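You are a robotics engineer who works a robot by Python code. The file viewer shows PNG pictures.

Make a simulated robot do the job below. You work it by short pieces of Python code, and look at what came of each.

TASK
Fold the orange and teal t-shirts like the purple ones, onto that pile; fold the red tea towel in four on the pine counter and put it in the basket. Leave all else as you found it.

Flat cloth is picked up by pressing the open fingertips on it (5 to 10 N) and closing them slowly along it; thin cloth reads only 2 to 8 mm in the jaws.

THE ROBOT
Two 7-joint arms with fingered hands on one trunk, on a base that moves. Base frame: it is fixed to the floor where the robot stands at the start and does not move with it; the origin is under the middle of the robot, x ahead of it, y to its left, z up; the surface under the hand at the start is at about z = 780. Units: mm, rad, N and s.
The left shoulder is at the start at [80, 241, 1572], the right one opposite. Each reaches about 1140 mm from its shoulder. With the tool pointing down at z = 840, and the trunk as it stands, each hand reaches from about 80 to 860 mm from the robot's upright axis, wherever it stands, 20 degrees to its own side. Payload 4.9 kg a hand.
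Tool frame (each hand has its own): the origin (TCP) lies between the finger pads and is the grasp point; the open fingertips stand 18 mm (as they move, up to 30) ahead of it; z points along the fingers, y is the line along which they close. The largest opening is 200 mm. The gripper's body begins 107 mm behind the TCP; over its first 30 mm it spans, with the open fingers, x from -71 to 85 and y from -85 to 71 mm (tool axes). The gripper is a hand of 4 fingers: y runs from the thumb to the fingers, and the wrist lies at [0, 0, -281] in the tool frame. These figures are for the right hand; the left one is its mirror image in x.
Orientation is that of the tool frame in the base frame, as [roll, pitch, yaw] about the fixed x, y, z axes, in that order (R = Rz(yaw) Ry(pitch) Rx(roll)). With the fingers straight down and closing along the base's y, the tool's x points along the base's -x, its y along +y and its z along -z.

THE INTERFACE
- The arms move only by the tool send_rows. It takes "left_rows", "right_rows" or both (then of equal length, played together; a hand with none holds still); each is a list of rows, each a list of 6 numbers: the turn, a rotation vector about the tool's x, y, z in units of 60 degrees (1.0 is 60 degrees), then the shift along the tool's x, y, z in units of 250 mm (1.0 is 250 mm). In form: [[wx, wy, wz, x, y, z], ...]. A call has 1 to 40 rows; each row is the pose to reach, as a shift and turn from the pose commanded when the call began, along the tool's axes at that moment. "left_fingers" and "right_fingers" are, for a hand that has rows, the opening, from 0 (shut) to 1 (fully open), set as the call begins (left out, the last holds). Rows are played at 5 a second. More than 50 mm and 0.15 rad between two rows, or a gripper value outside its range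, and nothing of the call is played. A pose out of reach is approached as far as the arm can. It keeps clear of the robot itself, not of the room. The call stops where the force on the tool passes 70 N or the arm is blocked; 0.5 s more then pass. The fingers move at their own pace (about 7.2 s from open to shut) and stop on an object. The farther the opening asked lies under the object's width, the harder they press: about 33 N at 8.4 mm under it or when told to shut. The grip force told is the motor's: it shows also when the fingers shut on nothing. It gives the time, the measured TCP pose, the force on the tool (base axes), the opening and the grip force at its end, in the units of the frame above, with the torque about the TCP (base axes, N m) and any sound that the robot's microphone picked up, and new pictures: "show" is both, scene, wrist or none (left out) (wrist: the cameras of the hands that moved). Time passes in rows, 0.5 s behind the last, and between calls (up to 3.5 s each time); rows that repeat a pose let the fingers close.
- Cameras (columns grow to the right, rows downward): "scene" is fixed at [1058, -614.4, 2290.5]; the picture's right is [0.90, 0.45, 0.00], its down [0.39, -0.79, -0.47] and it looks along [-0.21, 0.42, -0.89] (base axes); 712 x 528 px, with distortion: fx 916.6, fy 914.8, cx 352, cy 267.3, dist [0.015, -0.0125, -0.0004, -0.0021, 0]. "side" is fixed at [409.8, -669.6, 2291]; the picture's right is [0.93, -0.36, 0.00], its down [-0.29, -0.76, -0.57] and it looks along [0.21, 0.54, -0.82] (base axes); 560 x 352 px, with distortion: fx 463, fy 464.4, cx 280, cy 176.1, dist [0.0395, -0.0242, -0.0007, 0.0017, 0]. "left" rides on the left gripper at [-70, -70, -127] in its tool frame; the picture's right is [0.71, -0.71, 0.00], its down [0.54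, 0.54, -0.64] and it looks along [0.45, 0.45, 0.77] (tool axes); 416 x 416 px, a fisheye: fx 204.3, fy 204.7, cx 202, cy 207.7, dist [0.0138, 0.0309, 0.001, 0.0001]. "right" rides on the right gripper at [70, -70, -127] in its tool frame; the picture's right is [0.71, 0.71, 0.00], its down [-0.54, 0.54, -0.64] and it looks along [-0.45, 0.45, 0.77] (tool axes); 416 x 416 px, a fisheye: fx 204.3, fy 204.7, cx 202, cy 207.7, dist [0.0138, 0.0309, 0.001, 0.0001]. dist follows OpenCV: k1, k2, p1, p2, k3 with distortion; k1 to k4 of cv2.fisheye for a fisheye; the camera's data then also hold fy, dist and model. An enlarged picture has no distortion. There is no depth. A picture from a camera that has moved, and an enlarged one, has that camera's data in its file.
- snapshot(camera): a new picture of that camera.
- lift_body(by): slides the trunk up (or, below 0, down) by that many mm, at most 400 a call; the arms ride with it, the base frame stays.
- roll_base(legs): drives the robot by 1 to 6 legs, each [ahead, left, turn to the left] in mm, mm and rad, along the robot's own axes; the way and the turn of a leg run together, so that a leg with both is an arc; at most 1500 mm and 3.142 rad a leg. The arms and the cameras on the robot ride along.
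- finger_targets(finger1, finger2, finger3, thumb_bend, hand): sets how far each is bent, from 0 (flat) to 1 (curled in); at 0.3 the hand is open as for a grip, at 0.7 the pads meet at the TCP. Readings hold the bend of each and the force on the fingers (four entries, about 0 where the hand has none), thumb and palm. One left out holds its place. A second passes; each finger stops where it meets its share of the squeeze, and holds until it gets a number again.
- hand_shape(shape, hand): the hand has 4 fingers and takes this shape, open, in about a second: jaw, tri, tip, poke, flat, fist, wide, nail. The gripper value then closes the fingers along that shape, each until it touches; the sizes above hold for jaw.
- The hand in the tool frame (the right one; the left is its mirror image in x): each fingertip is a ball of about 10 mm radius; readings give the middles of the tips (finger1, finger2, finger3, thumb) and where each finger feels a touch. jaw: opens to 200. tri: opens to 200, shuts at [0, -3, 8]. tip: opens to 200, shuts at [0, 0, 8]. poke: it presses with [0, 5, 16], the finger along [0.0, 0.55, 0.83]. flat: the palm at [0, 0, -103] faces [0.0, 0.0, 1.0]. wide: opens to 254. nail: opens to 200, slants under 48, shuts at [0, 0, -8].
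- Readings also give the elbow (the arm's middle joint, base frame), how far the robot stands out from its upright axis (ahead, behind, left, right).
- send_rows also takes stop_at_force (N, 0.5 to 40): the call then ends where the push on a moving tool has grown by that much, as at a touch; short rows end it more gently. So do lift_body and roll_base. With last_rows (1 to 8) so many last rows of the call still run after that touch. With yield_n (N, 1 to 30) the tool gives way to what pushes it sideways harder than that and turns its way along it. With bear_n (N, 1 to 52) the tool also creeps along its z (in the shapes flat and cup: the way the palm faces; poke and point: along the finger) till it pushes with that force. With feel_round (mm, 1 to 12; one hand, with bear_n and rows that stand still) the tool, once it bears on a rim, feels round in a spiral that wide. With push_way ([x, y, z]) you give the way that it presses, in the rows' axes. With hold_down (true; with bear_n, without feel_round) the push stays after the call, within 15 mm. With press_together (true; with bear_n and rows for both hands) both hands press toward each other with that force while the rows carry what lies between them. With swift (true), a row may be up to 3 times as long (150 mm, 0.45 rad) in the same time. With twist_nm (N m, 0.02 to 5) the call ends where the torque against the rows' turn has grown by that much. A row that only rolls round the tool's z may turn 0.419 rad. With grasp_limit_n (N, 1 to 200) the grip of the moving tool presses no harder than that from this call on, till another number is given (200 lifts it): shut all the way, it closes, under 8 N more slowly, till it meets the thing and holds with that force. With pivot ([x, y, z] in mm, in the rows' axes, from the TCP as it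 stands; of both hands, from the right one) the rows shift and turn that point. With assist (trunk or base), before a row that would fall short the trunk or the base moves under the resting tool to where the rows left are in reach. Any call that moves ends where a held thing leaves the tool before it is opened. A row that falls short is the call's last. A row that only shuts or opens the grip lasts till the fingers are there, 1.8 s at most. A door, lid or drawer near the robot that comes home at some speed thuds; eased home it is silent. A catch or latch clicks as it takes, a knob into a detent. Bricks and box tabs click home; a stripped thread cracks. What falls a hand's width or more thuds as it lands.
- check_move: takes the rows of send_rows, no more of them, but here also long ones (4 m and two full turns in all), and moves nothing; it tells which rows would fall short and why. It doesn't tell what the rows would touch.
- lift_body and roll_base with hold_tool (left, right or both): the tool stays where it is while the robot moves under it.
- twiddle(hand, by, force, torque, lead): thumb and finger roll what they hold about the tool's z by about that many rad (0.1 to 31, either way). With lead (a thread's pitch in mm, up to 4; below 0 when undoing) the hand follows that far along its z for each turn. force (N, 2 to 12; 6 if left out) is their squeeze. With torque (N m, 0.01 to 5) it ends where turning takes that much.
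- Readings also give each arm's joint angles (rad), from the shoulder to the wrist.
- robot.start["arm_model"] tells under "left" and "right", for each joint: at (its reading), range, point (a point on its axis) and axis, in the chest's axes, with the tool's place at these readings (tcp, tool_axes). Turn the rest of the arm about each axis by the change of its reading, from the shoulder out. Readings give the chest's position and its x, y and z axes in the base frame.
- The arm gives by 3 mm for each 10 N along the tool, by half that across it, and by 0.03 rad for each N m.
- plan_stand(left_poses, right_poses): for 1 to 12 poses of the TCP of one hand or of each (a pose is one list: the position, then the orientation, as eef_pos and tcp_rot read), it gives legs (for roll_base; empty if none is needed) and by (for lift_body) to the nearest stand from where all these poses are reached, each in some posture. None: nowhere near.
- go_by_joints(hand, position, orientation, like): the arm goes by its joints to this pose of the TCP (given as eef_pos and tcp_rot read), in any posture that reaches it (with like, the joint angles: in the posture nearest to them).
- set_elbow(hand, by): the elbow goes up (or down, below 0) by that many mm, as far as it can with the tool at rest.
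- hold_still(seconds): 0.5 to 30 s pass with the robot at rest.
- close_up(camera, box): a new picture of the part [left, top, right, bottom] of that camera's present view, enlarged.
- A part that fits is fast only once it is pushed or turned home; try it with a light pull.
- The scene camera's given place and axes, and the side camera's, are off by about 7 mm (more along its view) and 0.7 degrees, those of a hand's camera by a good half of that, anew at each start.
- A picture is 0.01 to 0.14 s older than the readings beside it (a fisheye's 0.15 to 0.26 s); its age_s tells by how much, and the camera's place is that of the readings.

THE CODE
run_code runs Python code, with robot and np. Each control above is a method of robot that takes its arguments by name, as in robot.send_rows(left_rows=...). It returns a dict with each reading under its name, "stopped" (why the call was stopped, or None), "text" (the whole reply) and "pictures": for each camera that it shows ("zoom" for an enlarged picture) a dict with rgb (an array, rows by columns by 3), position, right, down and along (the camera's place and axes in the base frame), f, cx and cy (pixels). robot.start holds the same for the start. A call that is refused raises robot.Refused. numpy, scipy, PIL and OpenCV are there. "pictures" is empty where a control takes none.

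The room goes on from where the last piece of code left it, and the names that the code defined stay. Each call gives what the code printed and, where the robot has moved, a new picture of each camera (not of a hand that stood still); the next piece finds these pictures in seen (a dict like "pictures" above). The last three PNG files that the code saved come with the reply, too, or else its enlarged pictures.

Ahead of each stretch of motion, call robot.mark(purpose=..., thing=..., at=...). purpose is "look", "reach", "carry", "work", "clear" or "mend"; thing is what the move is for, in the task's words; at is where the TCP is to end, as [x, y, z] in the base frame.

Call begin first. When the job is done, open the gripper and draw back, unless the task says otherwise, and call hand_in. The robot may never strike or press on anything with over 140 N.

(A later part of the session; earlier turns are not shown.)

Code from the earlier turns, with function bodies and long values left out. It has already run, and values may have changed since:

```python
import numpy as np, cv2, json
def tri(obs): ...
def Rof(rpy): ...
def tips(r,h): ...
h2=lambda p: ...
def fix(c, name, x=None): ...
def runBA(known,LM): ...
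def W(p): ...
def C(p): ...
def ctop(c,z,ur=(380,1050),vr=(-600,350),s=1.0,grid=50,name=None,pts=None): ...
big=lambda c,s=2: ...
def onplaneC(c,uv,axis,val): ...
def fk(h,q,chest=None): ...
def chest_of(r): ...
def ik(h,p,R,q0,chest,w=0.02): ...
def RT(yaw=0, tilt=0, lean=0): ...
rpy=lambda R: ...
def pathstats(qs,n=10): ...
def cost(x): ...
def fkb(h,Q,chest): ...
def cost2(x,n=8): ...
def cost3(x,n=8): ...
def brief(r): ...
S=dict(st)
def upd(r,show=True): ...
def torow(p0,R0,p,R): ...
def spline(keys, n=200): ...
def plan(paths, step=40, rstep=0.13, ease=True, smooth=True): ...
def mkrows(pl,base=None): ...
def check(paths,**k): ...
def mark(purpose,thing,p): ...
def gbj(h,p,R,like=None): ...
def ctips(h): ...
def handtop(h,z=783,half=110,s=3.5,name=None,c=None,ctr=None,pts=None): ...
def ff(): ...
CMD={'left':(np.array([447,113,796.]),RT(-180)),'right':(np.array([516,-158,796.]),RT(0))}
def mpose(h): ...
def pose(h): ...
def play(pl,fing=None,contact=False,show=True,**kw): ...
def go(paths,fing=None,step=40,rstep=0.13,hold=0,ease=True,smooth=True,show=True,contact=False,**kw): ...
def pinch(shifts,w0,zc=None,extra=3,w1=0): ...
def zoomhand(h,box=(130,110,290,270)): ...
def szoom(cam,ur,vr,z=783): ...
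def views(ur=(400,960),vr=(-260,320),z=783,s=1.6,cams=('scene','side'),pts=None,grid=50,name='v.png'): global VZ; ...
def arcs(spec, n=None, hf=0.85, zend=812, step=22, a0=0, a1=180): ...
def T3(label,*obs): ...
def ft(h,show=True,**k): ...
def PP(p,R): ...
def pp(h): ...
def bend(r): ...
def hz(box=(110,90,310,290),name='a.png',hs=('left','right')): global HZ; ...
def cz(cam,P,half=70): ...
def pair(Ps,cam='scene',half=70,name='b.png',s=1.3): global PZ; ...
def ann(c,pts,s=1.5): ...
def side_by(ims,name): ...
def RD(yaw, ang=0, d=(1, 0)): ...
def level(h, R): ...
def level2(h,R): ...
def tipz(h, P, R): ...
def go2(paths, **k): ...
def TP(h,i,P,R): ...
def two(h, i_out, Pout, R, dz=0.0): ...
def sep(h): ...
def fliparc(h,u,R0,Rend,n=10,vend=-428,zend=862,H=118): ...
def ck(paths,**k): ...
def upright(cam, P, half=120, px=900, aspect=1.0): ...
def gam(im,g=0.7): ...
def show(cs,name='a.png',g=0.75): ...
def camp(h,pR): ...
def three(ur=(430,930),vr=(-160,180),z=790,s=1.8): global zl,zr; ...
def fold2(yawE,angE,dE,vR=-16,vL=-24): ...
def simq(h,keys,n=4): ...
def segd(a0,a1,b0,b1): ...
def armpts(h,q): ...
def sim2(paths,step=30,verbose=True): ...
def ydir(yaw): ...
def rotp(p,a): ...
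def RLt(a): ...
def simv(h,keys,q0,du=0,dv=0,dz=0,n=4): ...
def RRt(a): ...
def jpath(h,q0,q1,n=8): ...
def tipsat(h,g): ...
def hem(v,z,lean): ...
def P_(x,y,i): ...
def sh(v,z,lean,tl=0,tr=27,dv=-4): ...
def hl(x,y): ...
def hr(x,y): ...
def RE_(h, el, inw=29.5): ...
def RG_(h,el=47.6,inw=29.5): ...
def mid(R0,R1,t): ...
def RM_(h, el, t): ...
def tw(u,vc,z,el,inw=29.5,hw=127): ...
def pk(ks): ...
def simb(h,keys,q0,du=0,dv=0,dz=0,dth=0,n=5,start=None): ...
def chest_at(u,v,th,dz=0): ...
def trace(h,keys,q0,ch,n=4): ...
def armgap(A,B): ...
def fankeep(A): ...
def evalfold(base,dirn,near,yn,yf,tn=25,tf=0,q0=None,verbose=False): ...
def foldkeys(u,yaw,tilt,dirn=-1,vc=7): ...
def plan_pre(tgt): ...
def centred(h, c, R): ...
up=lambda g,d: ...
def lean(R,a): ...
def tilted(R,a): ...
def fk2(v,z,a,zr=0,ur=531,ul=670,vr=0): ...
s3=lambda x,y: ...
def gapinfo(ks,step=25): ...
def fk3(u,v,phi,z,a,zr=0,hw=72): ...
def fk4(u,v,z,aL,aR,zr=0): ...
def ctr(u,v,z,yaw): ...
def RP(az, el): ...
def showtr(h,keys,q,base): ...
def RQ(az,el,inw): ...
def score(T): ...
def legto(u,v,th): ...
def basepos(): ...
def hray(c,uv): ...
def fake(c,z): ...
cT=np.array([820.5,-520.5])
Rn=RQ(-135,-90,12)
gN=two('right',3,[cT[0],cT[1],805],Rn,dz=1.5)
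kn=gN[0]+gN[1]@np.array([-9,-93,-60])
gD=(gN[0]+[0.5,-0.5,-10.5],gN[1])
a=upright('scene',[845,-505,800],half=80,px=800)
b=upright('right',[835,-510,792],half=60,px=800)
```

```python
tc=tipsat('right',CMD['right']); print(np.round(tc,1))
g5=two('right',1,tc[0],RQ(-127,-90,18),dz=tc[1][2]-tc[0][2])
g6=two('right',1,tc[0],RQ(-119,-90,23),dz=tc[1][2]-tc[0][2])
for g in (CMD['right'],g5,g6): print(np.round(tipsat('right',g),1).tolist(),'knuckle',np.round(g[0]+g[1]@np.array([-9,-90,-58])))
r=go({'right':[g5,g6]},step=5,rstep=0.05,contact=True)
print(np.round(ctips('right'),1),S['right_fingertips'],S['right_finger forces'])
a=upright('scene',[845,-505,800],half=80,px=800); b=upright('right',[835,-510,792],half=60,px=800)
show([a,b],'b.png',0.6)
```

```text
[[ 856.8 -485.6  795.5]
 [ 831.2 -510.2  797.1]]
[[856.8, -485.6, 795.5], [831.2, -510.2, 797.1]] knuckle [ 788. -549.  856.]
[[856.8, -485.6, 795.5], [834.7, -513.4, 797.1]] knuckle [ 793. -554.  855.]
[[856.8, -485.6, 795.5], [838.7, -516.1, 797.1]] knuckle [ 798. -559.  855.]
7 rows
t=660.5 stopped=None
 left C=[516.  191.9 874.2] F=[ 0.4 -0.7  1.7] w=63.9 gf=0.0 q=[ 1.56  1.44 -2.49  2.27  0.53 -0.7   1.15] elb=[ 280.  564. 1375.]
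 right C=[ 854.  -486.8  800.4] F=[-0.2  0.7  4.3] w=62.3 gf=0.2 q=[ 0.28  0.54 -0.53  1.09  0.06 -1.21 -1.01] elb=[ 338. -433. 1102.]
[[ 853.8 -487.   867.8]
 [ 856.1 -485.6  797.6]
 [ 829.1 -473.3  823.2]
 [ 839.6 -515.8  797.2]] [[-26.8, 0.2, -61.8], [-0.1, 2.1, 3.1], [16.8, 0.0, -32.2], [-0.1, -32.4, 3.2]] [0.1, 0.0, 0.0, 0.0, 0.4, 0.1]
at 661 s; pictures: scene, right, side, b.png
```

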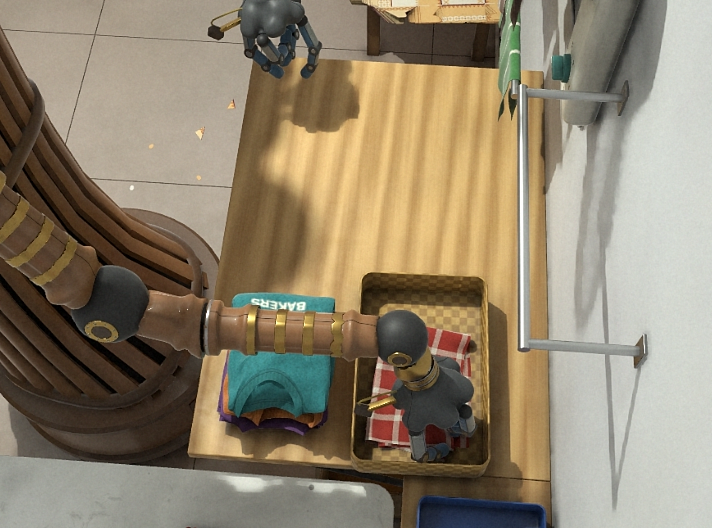

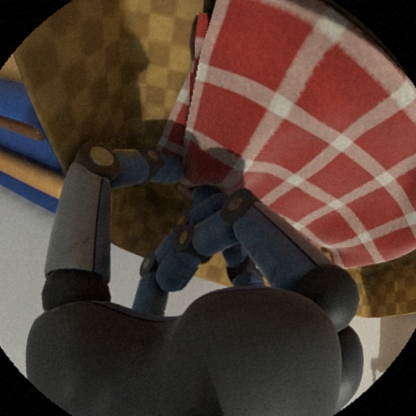

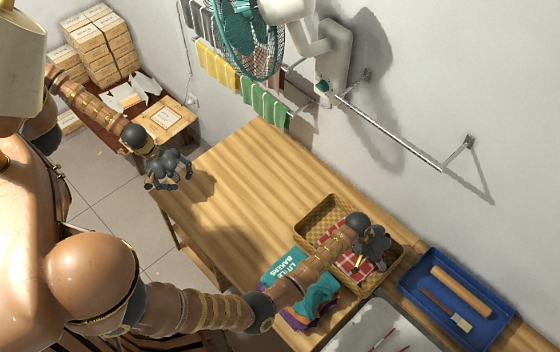

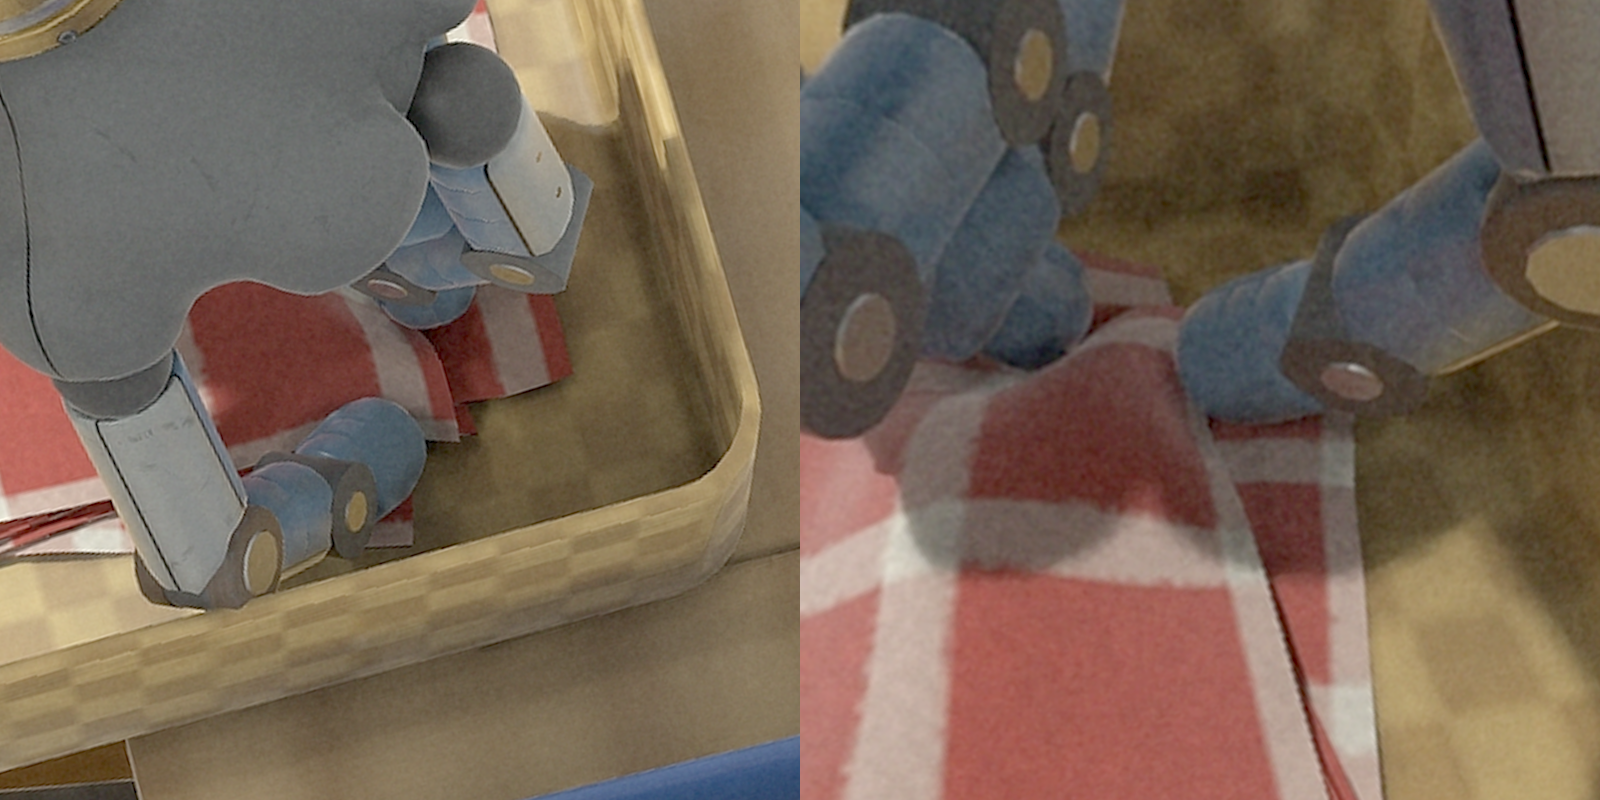

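```python
p,R=mpose('right')
mark('clear','red tea towel',[825,-370,925])
r=go2({'right':[(p+np.array([0,1.5,14]),R),(p+np.array([-4,20,65]),R),(np.array([825,-370,925.]),R)]},step=22)
a=upright('scene',[795,-420,810],half=170,px=800); b=upright('side',[795,-420,810],half=170,px=800)
show([a,b],'b.png')
views((670,920),(-570,-270),792,3.0)
```

```text
9 rows
t=661.5 stopped=stopped in row 3 (right hand): the held thing left the tool; the commanded pose is now the measured one
 left C=[515.9 192.  874.2] F=[ 0. -1.  2.] w=63.9 gf=0.1 q=[ 1.56  1.44 -2.49  2.27  0.53 -0.7   1.15] elb=[ 280.  564. 1375.]
 right C=[ 850.  -476.5  845.5] F=[-0.5 -0.1  2.8] w=59.8 gf=0.1 q=[ 0.29  0.52 -0.53  1.23  0.05 -1.33 -1.01] elb=[ 332. -432. 1097.]
7 rows
t=663.4 stopped=None
 left C=[516.3 191.8 874.1] F=[ 0.6 -1.   1.6] w=63.9 gf=0.0 q=[ 1.56  1.44 -2.49  2.27  0.53 -0.7   1.15] elb=[ 280.  564. 1374.]
 right C=[ 824.5 -370.2  925.4] F=[-0.2 -0.8  2.8] w=54.2 gf=0.1 q=[ 0.19  0.48 -0.56  1.5  -0.   -1.58 -0.88] elb=[ 326. -402. 1087.]
at 663 s; pictures: scene, right, side, b.png, v.png
```

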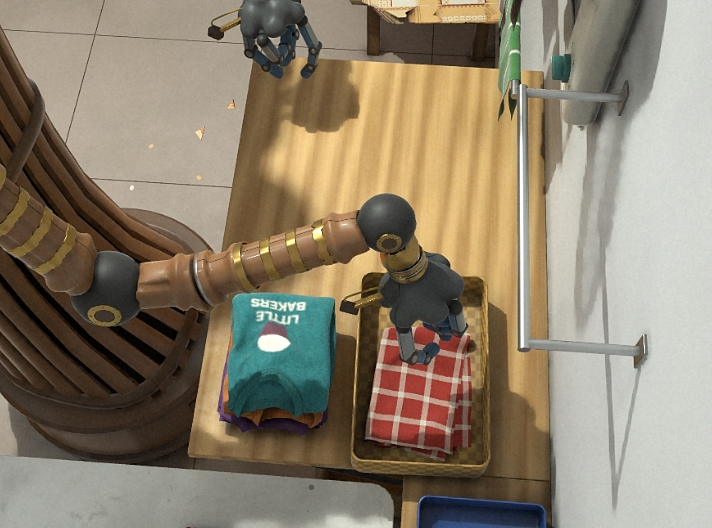

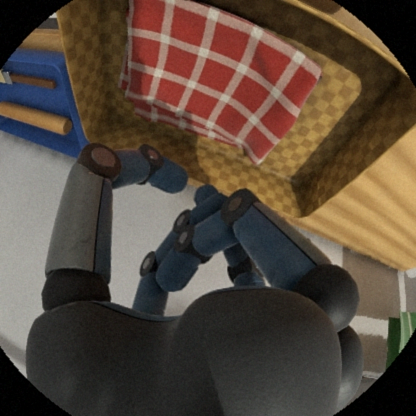

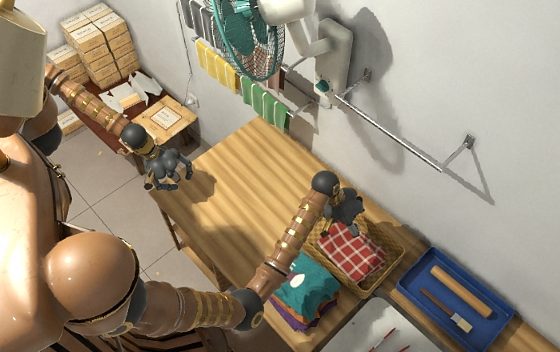

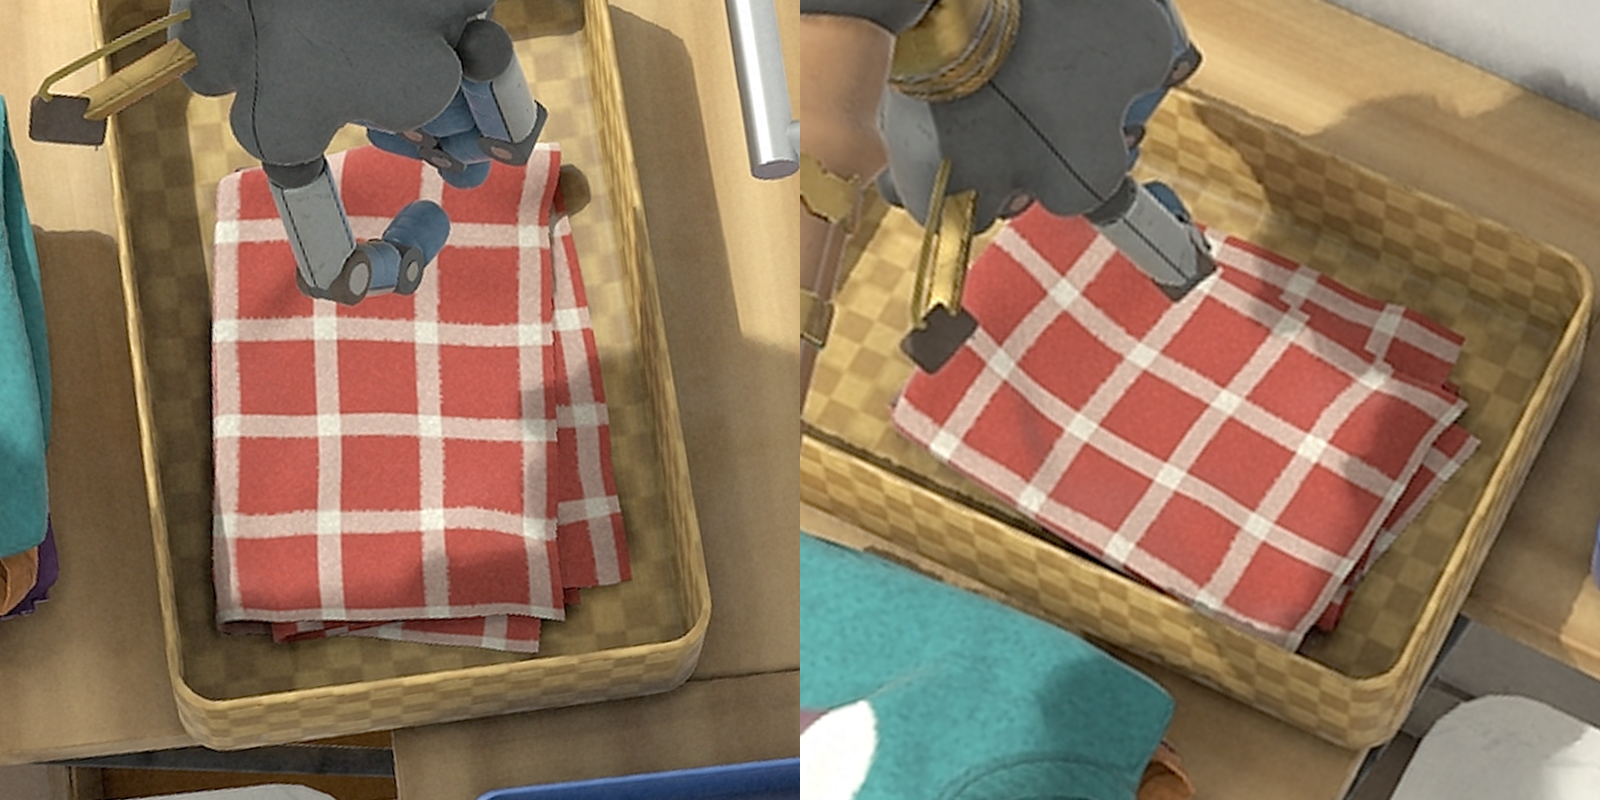

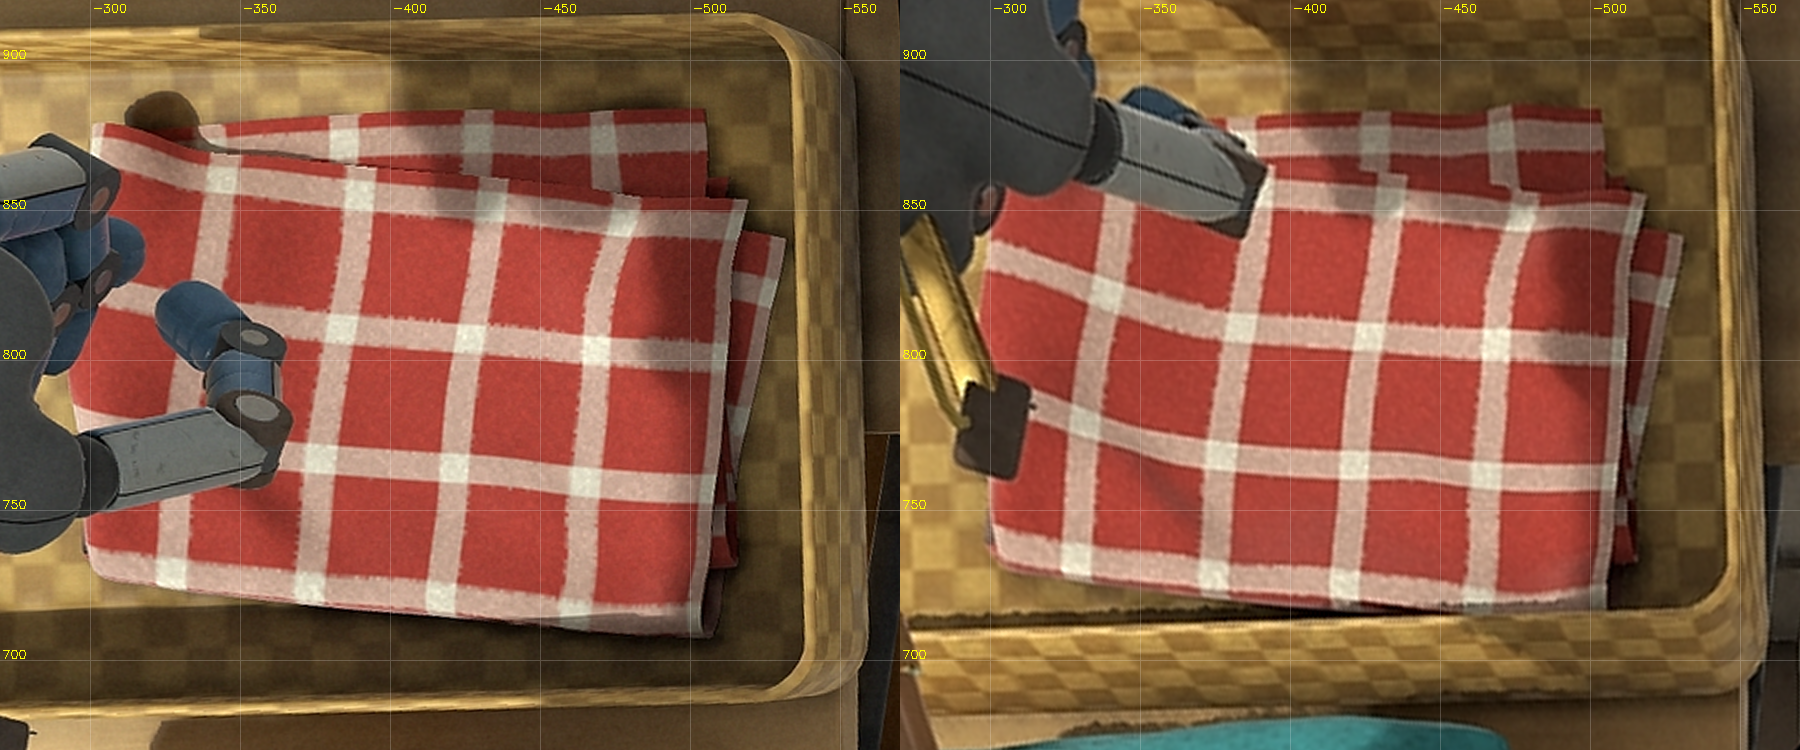

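```python
a=upright('scene',[850,-510,790],half=60,px=800); b=upright('side',[850,-510,790],half=60,px=800)
show([a,b],'b.png',0.6)
c=upright('right',[810,-490,795],half=130,px=800); show([c],'c.png',0.6)
```

```text
at 663 s; pictures: b.png, c.png
```

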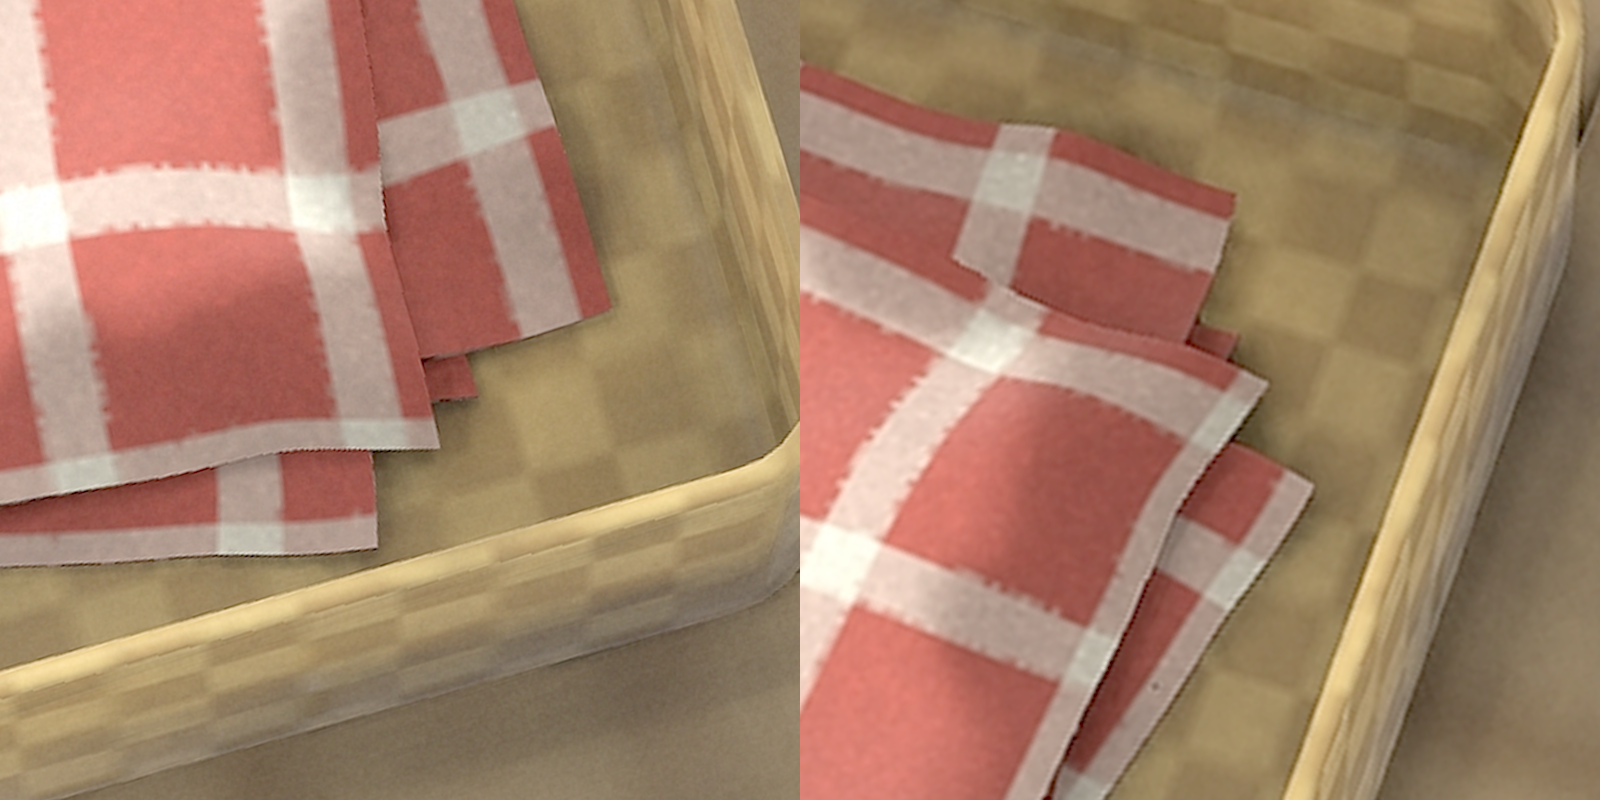

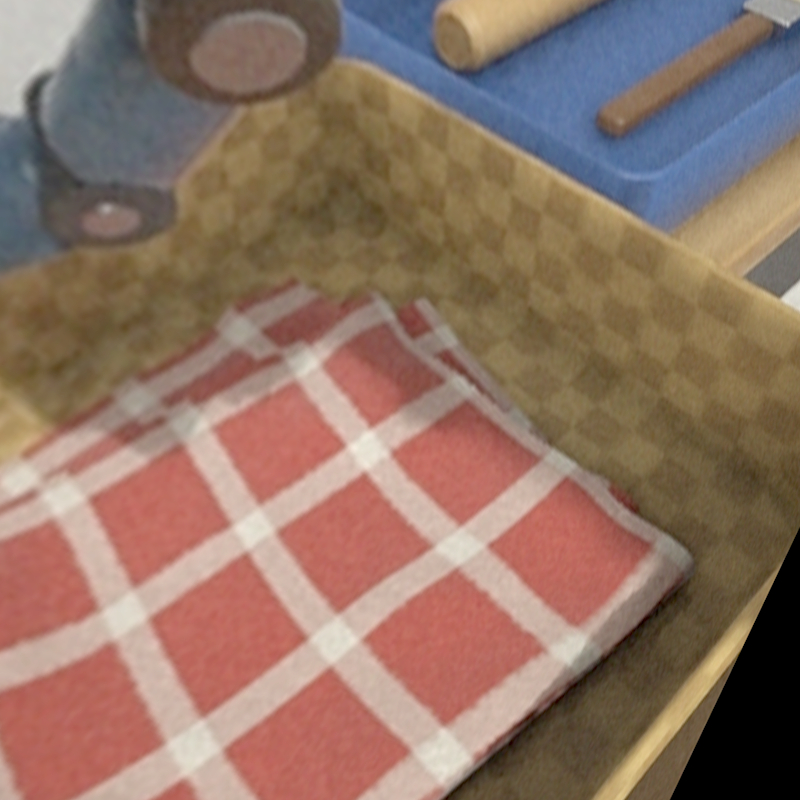

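```python
Q=[T3(n,(a,pa),(b,pb)) for n,pa,pb in [('P1',(440,447),(468,383)),('P2',(612,309),(435,194)),('P3',(477,397),(438,336)),('P4',(377,548),(513,486))]]
Q=np.array(Q); print(np.round(np.linalg.norm(Q[:,None]-Q[None],axis=2),1)); print(np.round(np.linalg.norm(Q-Q.mean(0),axis=1),1))
T3('swell',(a,(32,210)),(b,(45,565)))
```

```text
P1 [ 853.6 -519.8  794.9] [0.3 0.3]
P2 [ 884.7 -503.6  789.8] [0.6 0.6]
P3 [ 861.3 -512.4  791.2] [0.5 0.5]
P4 [ 840.8 -531.7  792.3] [0.5 0.5]
[[ 0.  35.4 11.3 17.7]
 [35.4  0.  25.  52.1]
 [11.3 25.   0.  28.2]
 [17.7 52.1 28.2  0. ]]
[ 7.7 28.   4.7 24.3]
swell [ 803.2 -470.2  797. ] [0.9 0.9]
at 663 s; pictures: none, as the robot has not moved
```

```python
mark('mend','red tea towel',[852,-497,801])
ft('right',finger2=0.712,thumb_bend=bend(66))
Rn=RQ(-140,-90,17)
r=go({'right':[(np.array([843,-470,850.]),Rn)]},step=28)
print(S['right_fingertips'])
ft('right',thumb_bend=bend(45))
cT=np.array([824.5,-523.5])
gN=two('right',3,[cT[0],cT[1],805],Rn,dz=1.0)
print(np.round(tipsat('right',gN),1),np.round(gN[1][:,2],2),'knuckle',np.round(gN[0]+gN[1]@np.array([-9,-91,-60])),'f2PIP',np.round(gN[0]+gN[1]@np.array([-9,74,-48])))
```

```text
t 664.7 right [[-26.8, 0.2, -61.8], [-0.1, 7.0, 7.0], [16.8, 0.0, -32.2], [-0.2, -60.0, 5.4]] [1.0, 0.71, 0.88, 0.47] [0.0, 0.1, 0.0, 0.0, 0.0, 0.0] gf 0.1 w 79.4 F [ 0.1 -0.3  3.1] z 925.2
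5 rows
t=666.3 stopped=None
 left C=[516.  191.9 874.2] F=[ 1.3 -1.   1.2] w=63.9 gf=0.1 q=[ 1.57  1.44 -2.49  2.27  0.53 -0.7   1.15] elb=[ 279.  564. 1375.]
 right C=[ 843.4 -469.6  850.2] F=[-0.2 -1.4  2. ] w=81.8 gf=0.0 q=[ 0.18  0.61 -0.44  1.11  0.01 -1.48 -0.65] elb=[ 370. -419. 1121.]
[[-26.8, 0.2, -61.8], [-0.1, 7.0, 7.0], [16.8, 0.0, -32.2], [-0.4, -63.1, 5.8]]
t 667.5 right [[-26.8, 0.2, -61.8], [-0.1, 7.0, 7.0], [16.8, 0.0, -32.2], [-0.9, -40.7, 6.5]] [1.0, 0.71, 0.88, 0.57] [0.0, 0.1, 0.0, 0.0, 0.1, 0.1] gf 0.1 w 68.8 F [-0.3 -1.8  2.5] z 849.9
[[ 860.3 -492.   806. ]
 [ 824.5 -523.5  805. ]] [ 0.22 -0.2  -0.96] knuckle [ 777. -549.  869.] f2PIP [ 905. -444.  864.]
at 668 s; pictures: scene, right, side
```

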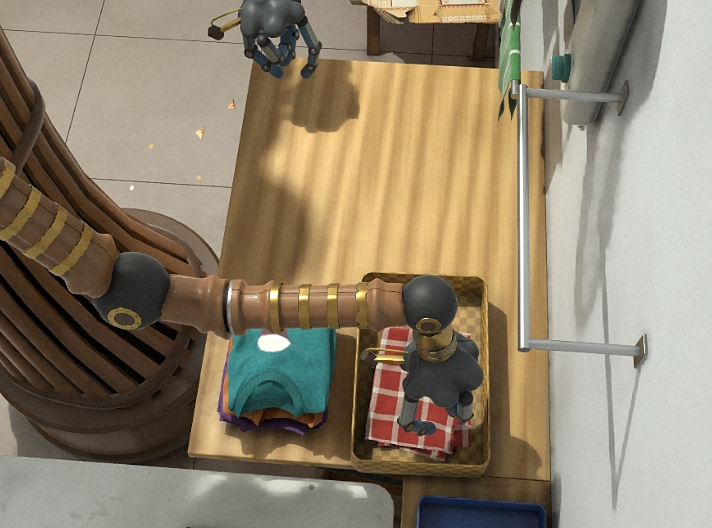

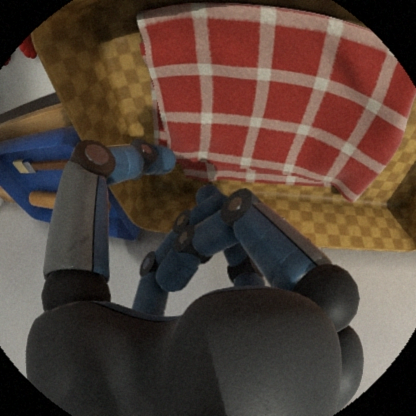

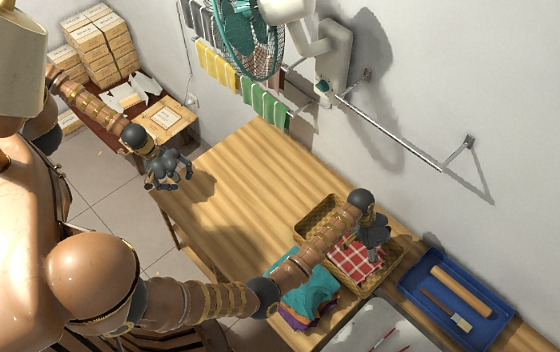

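```python
Rn=RQ(-139,-90,19)
gN=two('right',3,[cT[0],cT[1],805],Rn,dz=1.0)
print(np.round(tipsat('right',gN),1),'knuckle',np.round(gN[0]+gN[1]@np.array([-9,-91,-60])),'f2PIP',np.round(gN[0]+gN[1]@np.array([-9,74,-48])))
r=go({'right':[(gN[0]+[-1,3,14],gN[1]),gN,(gN[0]+[0.5,-0.5,-6],gN[1])]},step=10)
r=go({'right':[(gN[0]+[0.8,-1.5,-12.5],gN[1])]},step=2.5,ease=False,stop_at_force=7,contact=True)
print(np.round(ctips('right'),1),S['right_fingertips'],S['right_finger forces'])
a=upright('scene',[845,-505,800],half=80,px=800); b=upright('right',[835,-510,792],half=60,px=800)
show([a,b],'b.png',0.6)
```

```text
[[ 859.7 -491.3  806. ]
 [ 824.5 -523.5  805. ]] knuckle [ 776. -548.  869.] f2PIP [ 902. -441.  863.]
6 rows
t=669.3 stopped=None
 left C=[516.2 191.8 874.1] F=[ 1.4 -1.3  0.9] w=63.9 gf=0.1 q=[ 1.56  1.44 -2.49  2.27  0.53 -0.7   1.15] elb=[ 279.  564. 1375.]
 right C=[ 852.7 -495.6  806.1] F=[ 1.3  0.1 -0.3] w=68.2 gf=0.1 q=[ 0.19  0.61 -0.44  0.98  0.02 -1.31 -0.68] elb=[ 371. -424. 1123.]
3 rows
t=670.5 stopped=stopped in row 3 (right hand): the force on the tool changed by as much as was asked; the commanded pose now lies on the row's line, as far along as the tool got
 left C=[516.4 191.6 874.1] F=[ 1.4 -0.8  1.1] w=63.9 gf=0.0 q=[ 1.56  1.44 -2.49  2.27  0.53 -0.7   1.15] elb=[ 280.  564. 1374.]
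 right C=[ 853.7 -495.3  803.7] F=[-1.3 -0.9  3.2] w=64.2 gf=0.1 q=[ 0.19  0.61 -0.44  0.98  0.02 -1.3  -0.69] elb=[ 369. -424. 1122.]
[[ 855.5 -500.7  870.8]
 [ 859.7 -492.8  798. ]
 [ 835.4 -476.3  828.6]
 [ 826.4 -520.6  800.9]] [[-26.8, 0.2, -61.8], [-0.1, 5.9, 6.3], [16.8, 0.0, -32.2], [-0.1, -37.3, 1.6]] [0.0, 0.0, 0.0, 0.1, 0.1, 0.0]
at 671 s; pictures: scene, right, side, b.png
```

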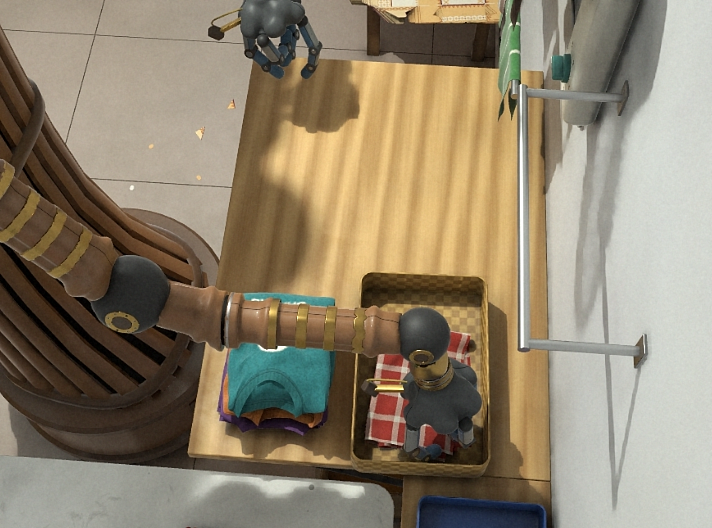

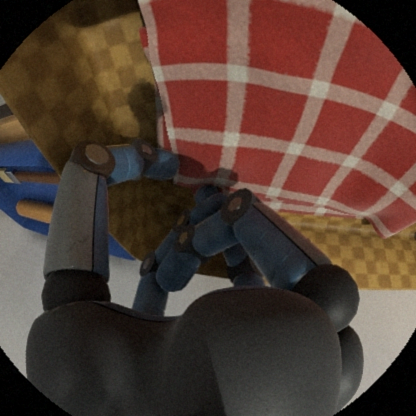

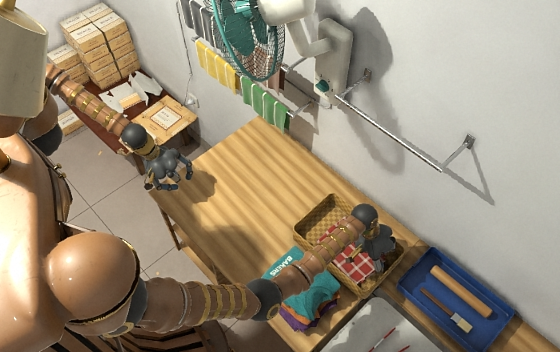

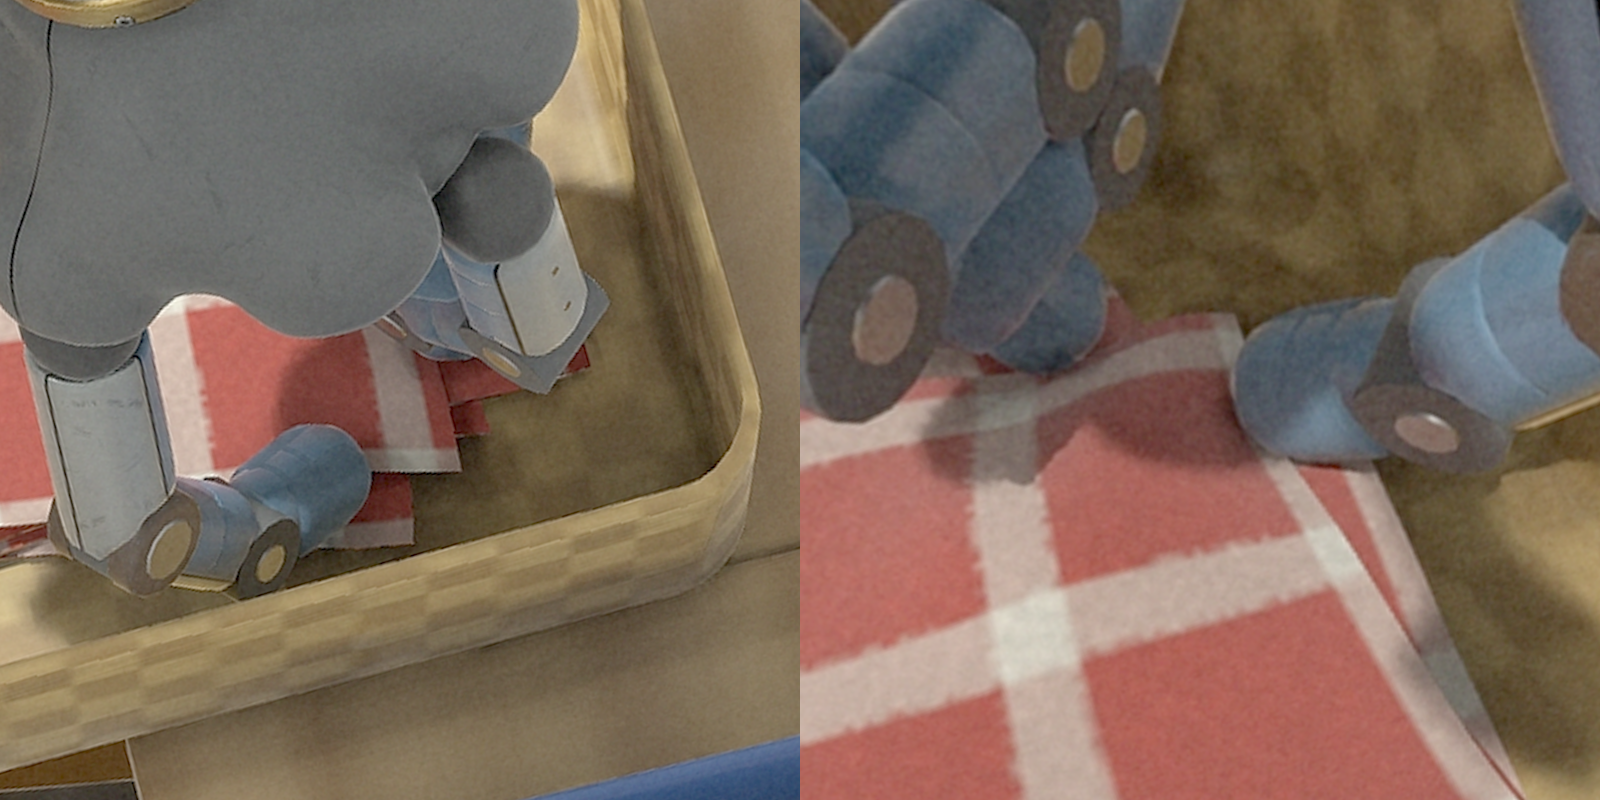

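```python
r=go({'right':[(gN[0]+[0.8,-1.5,-12.5],gN[1])]},step=4,ease=False,contact=True)
ft('right',thumb_bend=bend(31))
print(np.round(ctips('right'),1))
a=upright('scene',[845,-505,800],half=80,px=800); b=upright('right',[835,-510,792],half=60,px=800)
show([a,b],'b.png',0.6)
```

```text
1 rows
t=671.6 stopped=stopped in row 1 (right hand): the held thing left the tool; the commanded pose is now the measured one
 left C=[516.4 191.6 874.1] F=[ 1.5 -0.9  1.1] w=63.9 gf=0.1 q=[ 1.56  1.44 -2.49  2.27  0.53 -0.7   1.15] elb=[ 280.  564. 1374.]
 right C=[ 853.6 -495.8  803.3] F=[-0.9  0.2  3.9] w=54.2 gf=0.0 q=[ 0.19  0.61 -0.44  0.98  0.02 -1.3  -0.69] elb=[ 369. -424. 1122.]
t 672.9 right [[-26.8, 0.2, -61.8], [-0.1, 5.9, 6.3], [16.8, 0.0, -32.2], [-0.3, -22.3, -3.8]] [1.0, 0.71, 0.88, 0.62] [0.0, 0.1, 0.0, 0.0, 0.1, 0.0] gf 0.2 w 53.9 F [-0.4 -0.2  4. ] z 803.2
[[ 855.2 -501.   870.3]
 [ 859.4 -493.2  797.5]
 [ 835.2 -476.6  828.1]
 [ 836.1 -509.9  806.1]]
at 673 s; pictures: scene, right, side, b.png
```

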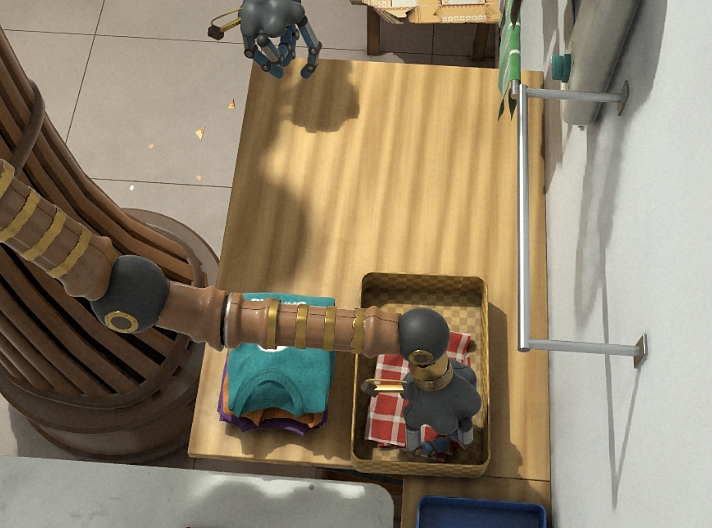

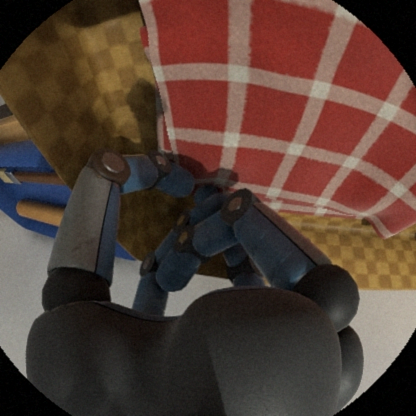

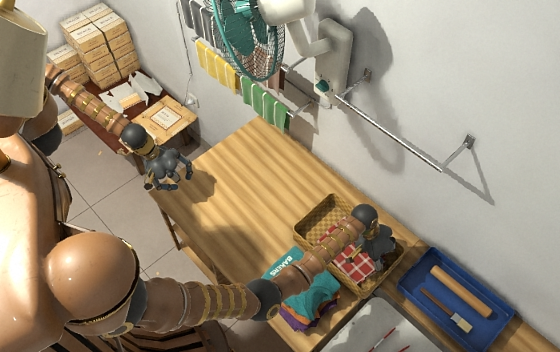

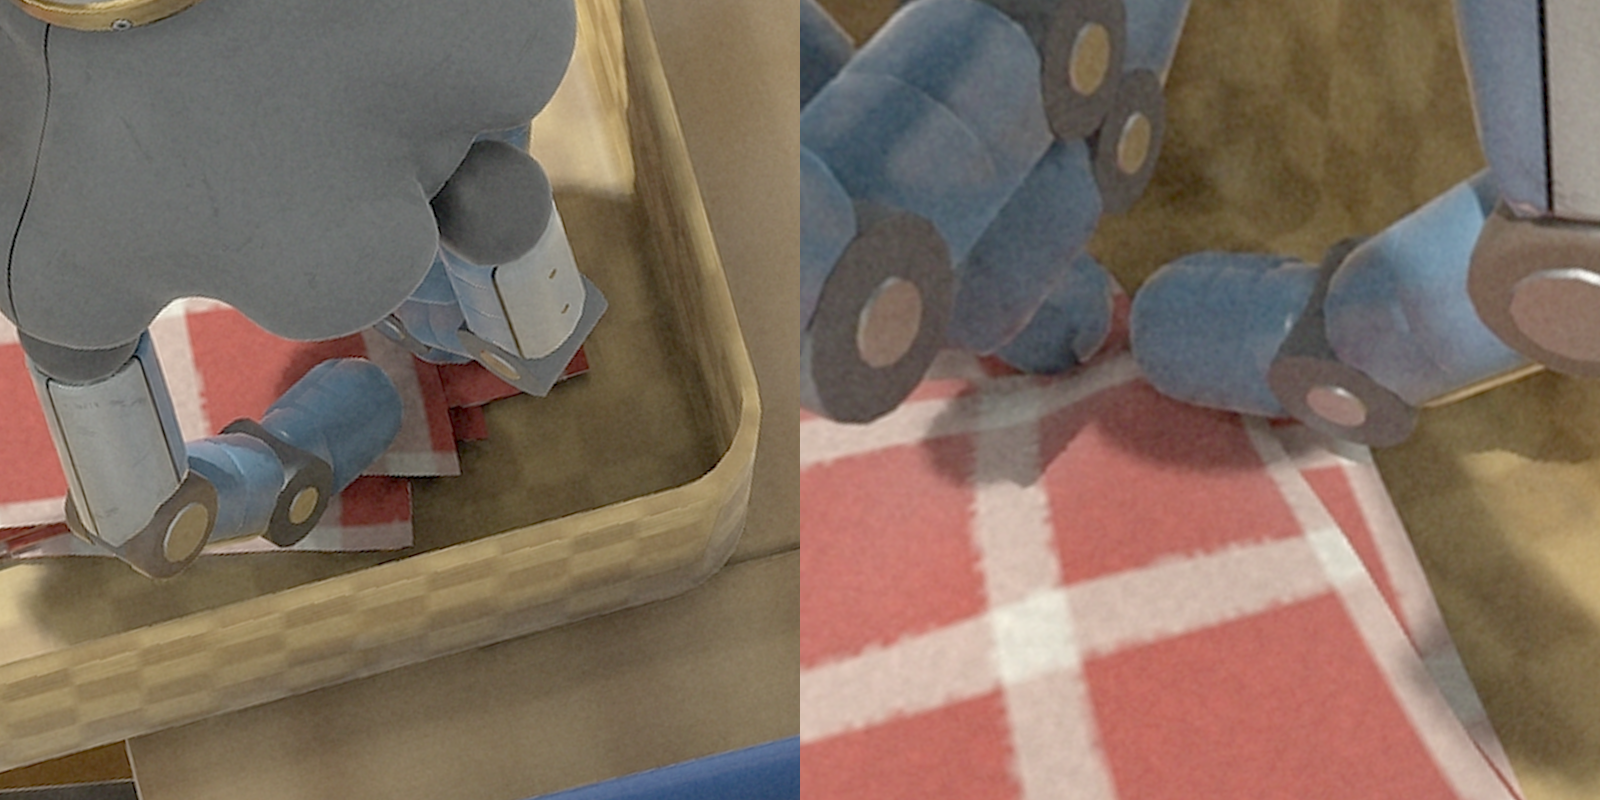

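```python
p,R=mpose('right')
r=go2({'right':[(p+[0,1,10],R)]},step=8)
ft('right',thumb_bend=bend(52))
r=upd(robot.hold_still(seconds=1.0),False); print(S['right_fingertips'])
print(np.round(ctips('right'),1))
```

```text
2 rows
t=673.8 stopped=None
 left C=[516.1 191.7 874.2] F=[ 1.5 -0.7  1. ] w=63.9 gf=0.2 q=[ 1.56  1.44 -2.49  2.27  0.53 -0.7   1.15] elb=[ 279.  564. 1375.]
 right C=[ 852.7 -494.4  812.7] F=[-0.4 -0.9  3. ] w=59.5 gf=0.0 q=[ 0.2   0.6  -0.44  1.01  0.01 -1.32 -0.69] elb=[ 368. -425. 1120.]
t 675.1 right [[-26.8, 0.2, -61.8], [-0.9, 7.1, 6.4], [16.8, 0.0, -32.2], [0.0, -39.1, -3.8]] [1.0, 0.71, 0.88, 0.55] [0.0, 0.0, 0.0, 0.0, 0.0, 0.1] gf 0.1 w 59.8 F [-0.5 -0.6  3.1] z 812.6
[[-26.8, 0.2, -61.8], [-0.9, 7.1, 6.4], [16.8, 0.0, -32.2], [0.5, -37.3, -5.7]]
[[ 855.  -500.2  879.7]
 [ 860.6 -492.1  807.1]
 [ 834.9 -475.8  837.5]
 [ 823.8 -518.1  816.5]]
at 676 s; pictures: scene, right, side
```

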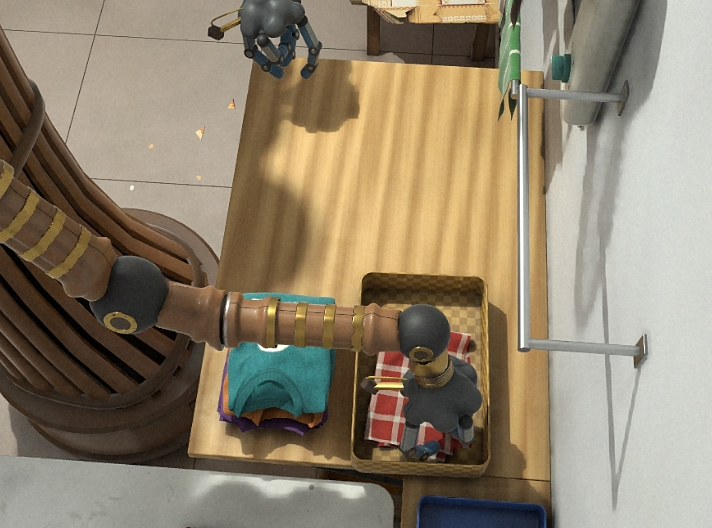

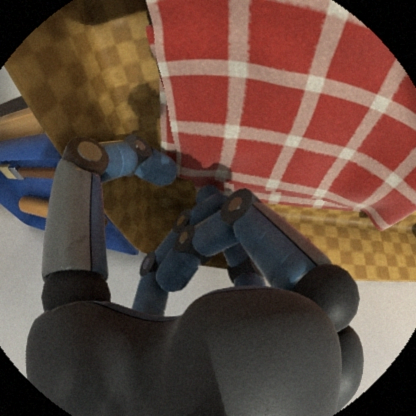

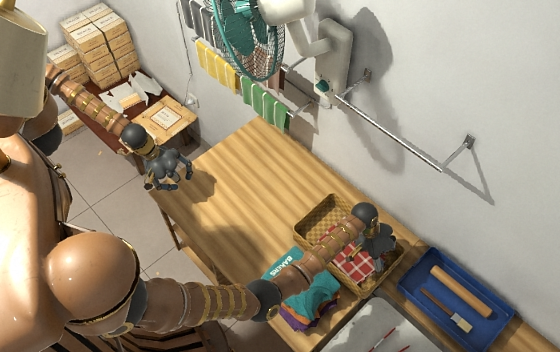

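```python
Rn=RQ(-135,-90,10)
r=go2({'right':[(np.array([853,-486,828.]),Rn)]},step=12)
ft('right',finger2=0.718,thumb_bend=bend(66))
r=upd(robot.hold_still(seconds=0.6),False); print(S['right_fingertips'])
ft('right',thumb_bend=bend(48))
cT=np.array([826,-524.])
gN=two('right',3,[cT[0],cT[1],805],Rn,dz=1.5)
print(np.round(tipsat('right',gN),1),np.round(gN[1][:,2],2),'knuckle',np.round(gN[0]+gN[1]@np.array([-9,-92,-60])),'f2PIP',np.round(gN[0]+gN[1]@np.array([-9,73,-48])))
a=upright('scene',[845,-505,800],half=80,px=800); b=upright('side',[845,-505,800],half=80,px=800)
show([a,b],'b.png',0.6)
```

```text
2 rows
t=676.9 stopped=None
 left C=[516.4 191.6 874. ] F=[ 1.  -1.4  0.8] w=63.9 gf=0.2 q=[ 1.57  1.44 -2.49  2.27  0.53 -0.7   1.15] elb=[ 279.  564. 1374.]
 right C=[ 853.4 -485.5  827.6] F=[ 1.  -0.1 -0.2] w=62.3 gf=0.0 q=[ 0.17  0.7  -0.41  0.9   0.14 -1.43 -0.81] elb=[ 401. -431. 1151.]
t 678.0 right [[-26.8, 0.2, -61.8], [-0.9, 7.1, 6.4], [16.8, 0.0, -32.2], [-0.3, -61.8, 6.2]] [1.0, 0.71, 0.88, 0.42] [0.1, 0.0, 0.0, 0.0, 0.0, 0.0] gf 0.1 w 81.2 F [ 0.9 -0.7  0.6] z 827.6
[[-26.8, 0.2, -61.8], [-0.9, 7.1, 6.4], [16.8, 0.0, -32.2], [-0.3, -62.7, 5.8]]
t 679.4 right [[-26.8, 0.2, -61.8], [-0.9, 7.1, 6.4], [16.8, 0.0, -32.2], [0.2, -45.7, 5.3]] [1.0, 0.71, 0.88, 0.54] [0.1, 0.1, 0.1, 0.0, 0.1, 0.0] gf 0.1 w 71.0 F [ 0.8 -0.6  0.8] z 827.7
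[[ 863.9 -487.3  806.5]
 [ 826.  -524.   805. ]] [ 0.16 -0.09 -0.98] knuckle [ 790. -557.  869.] f2PIP [ 907. -441.  864.]
at 679 s; pictures: scene, right, side, b.png
```

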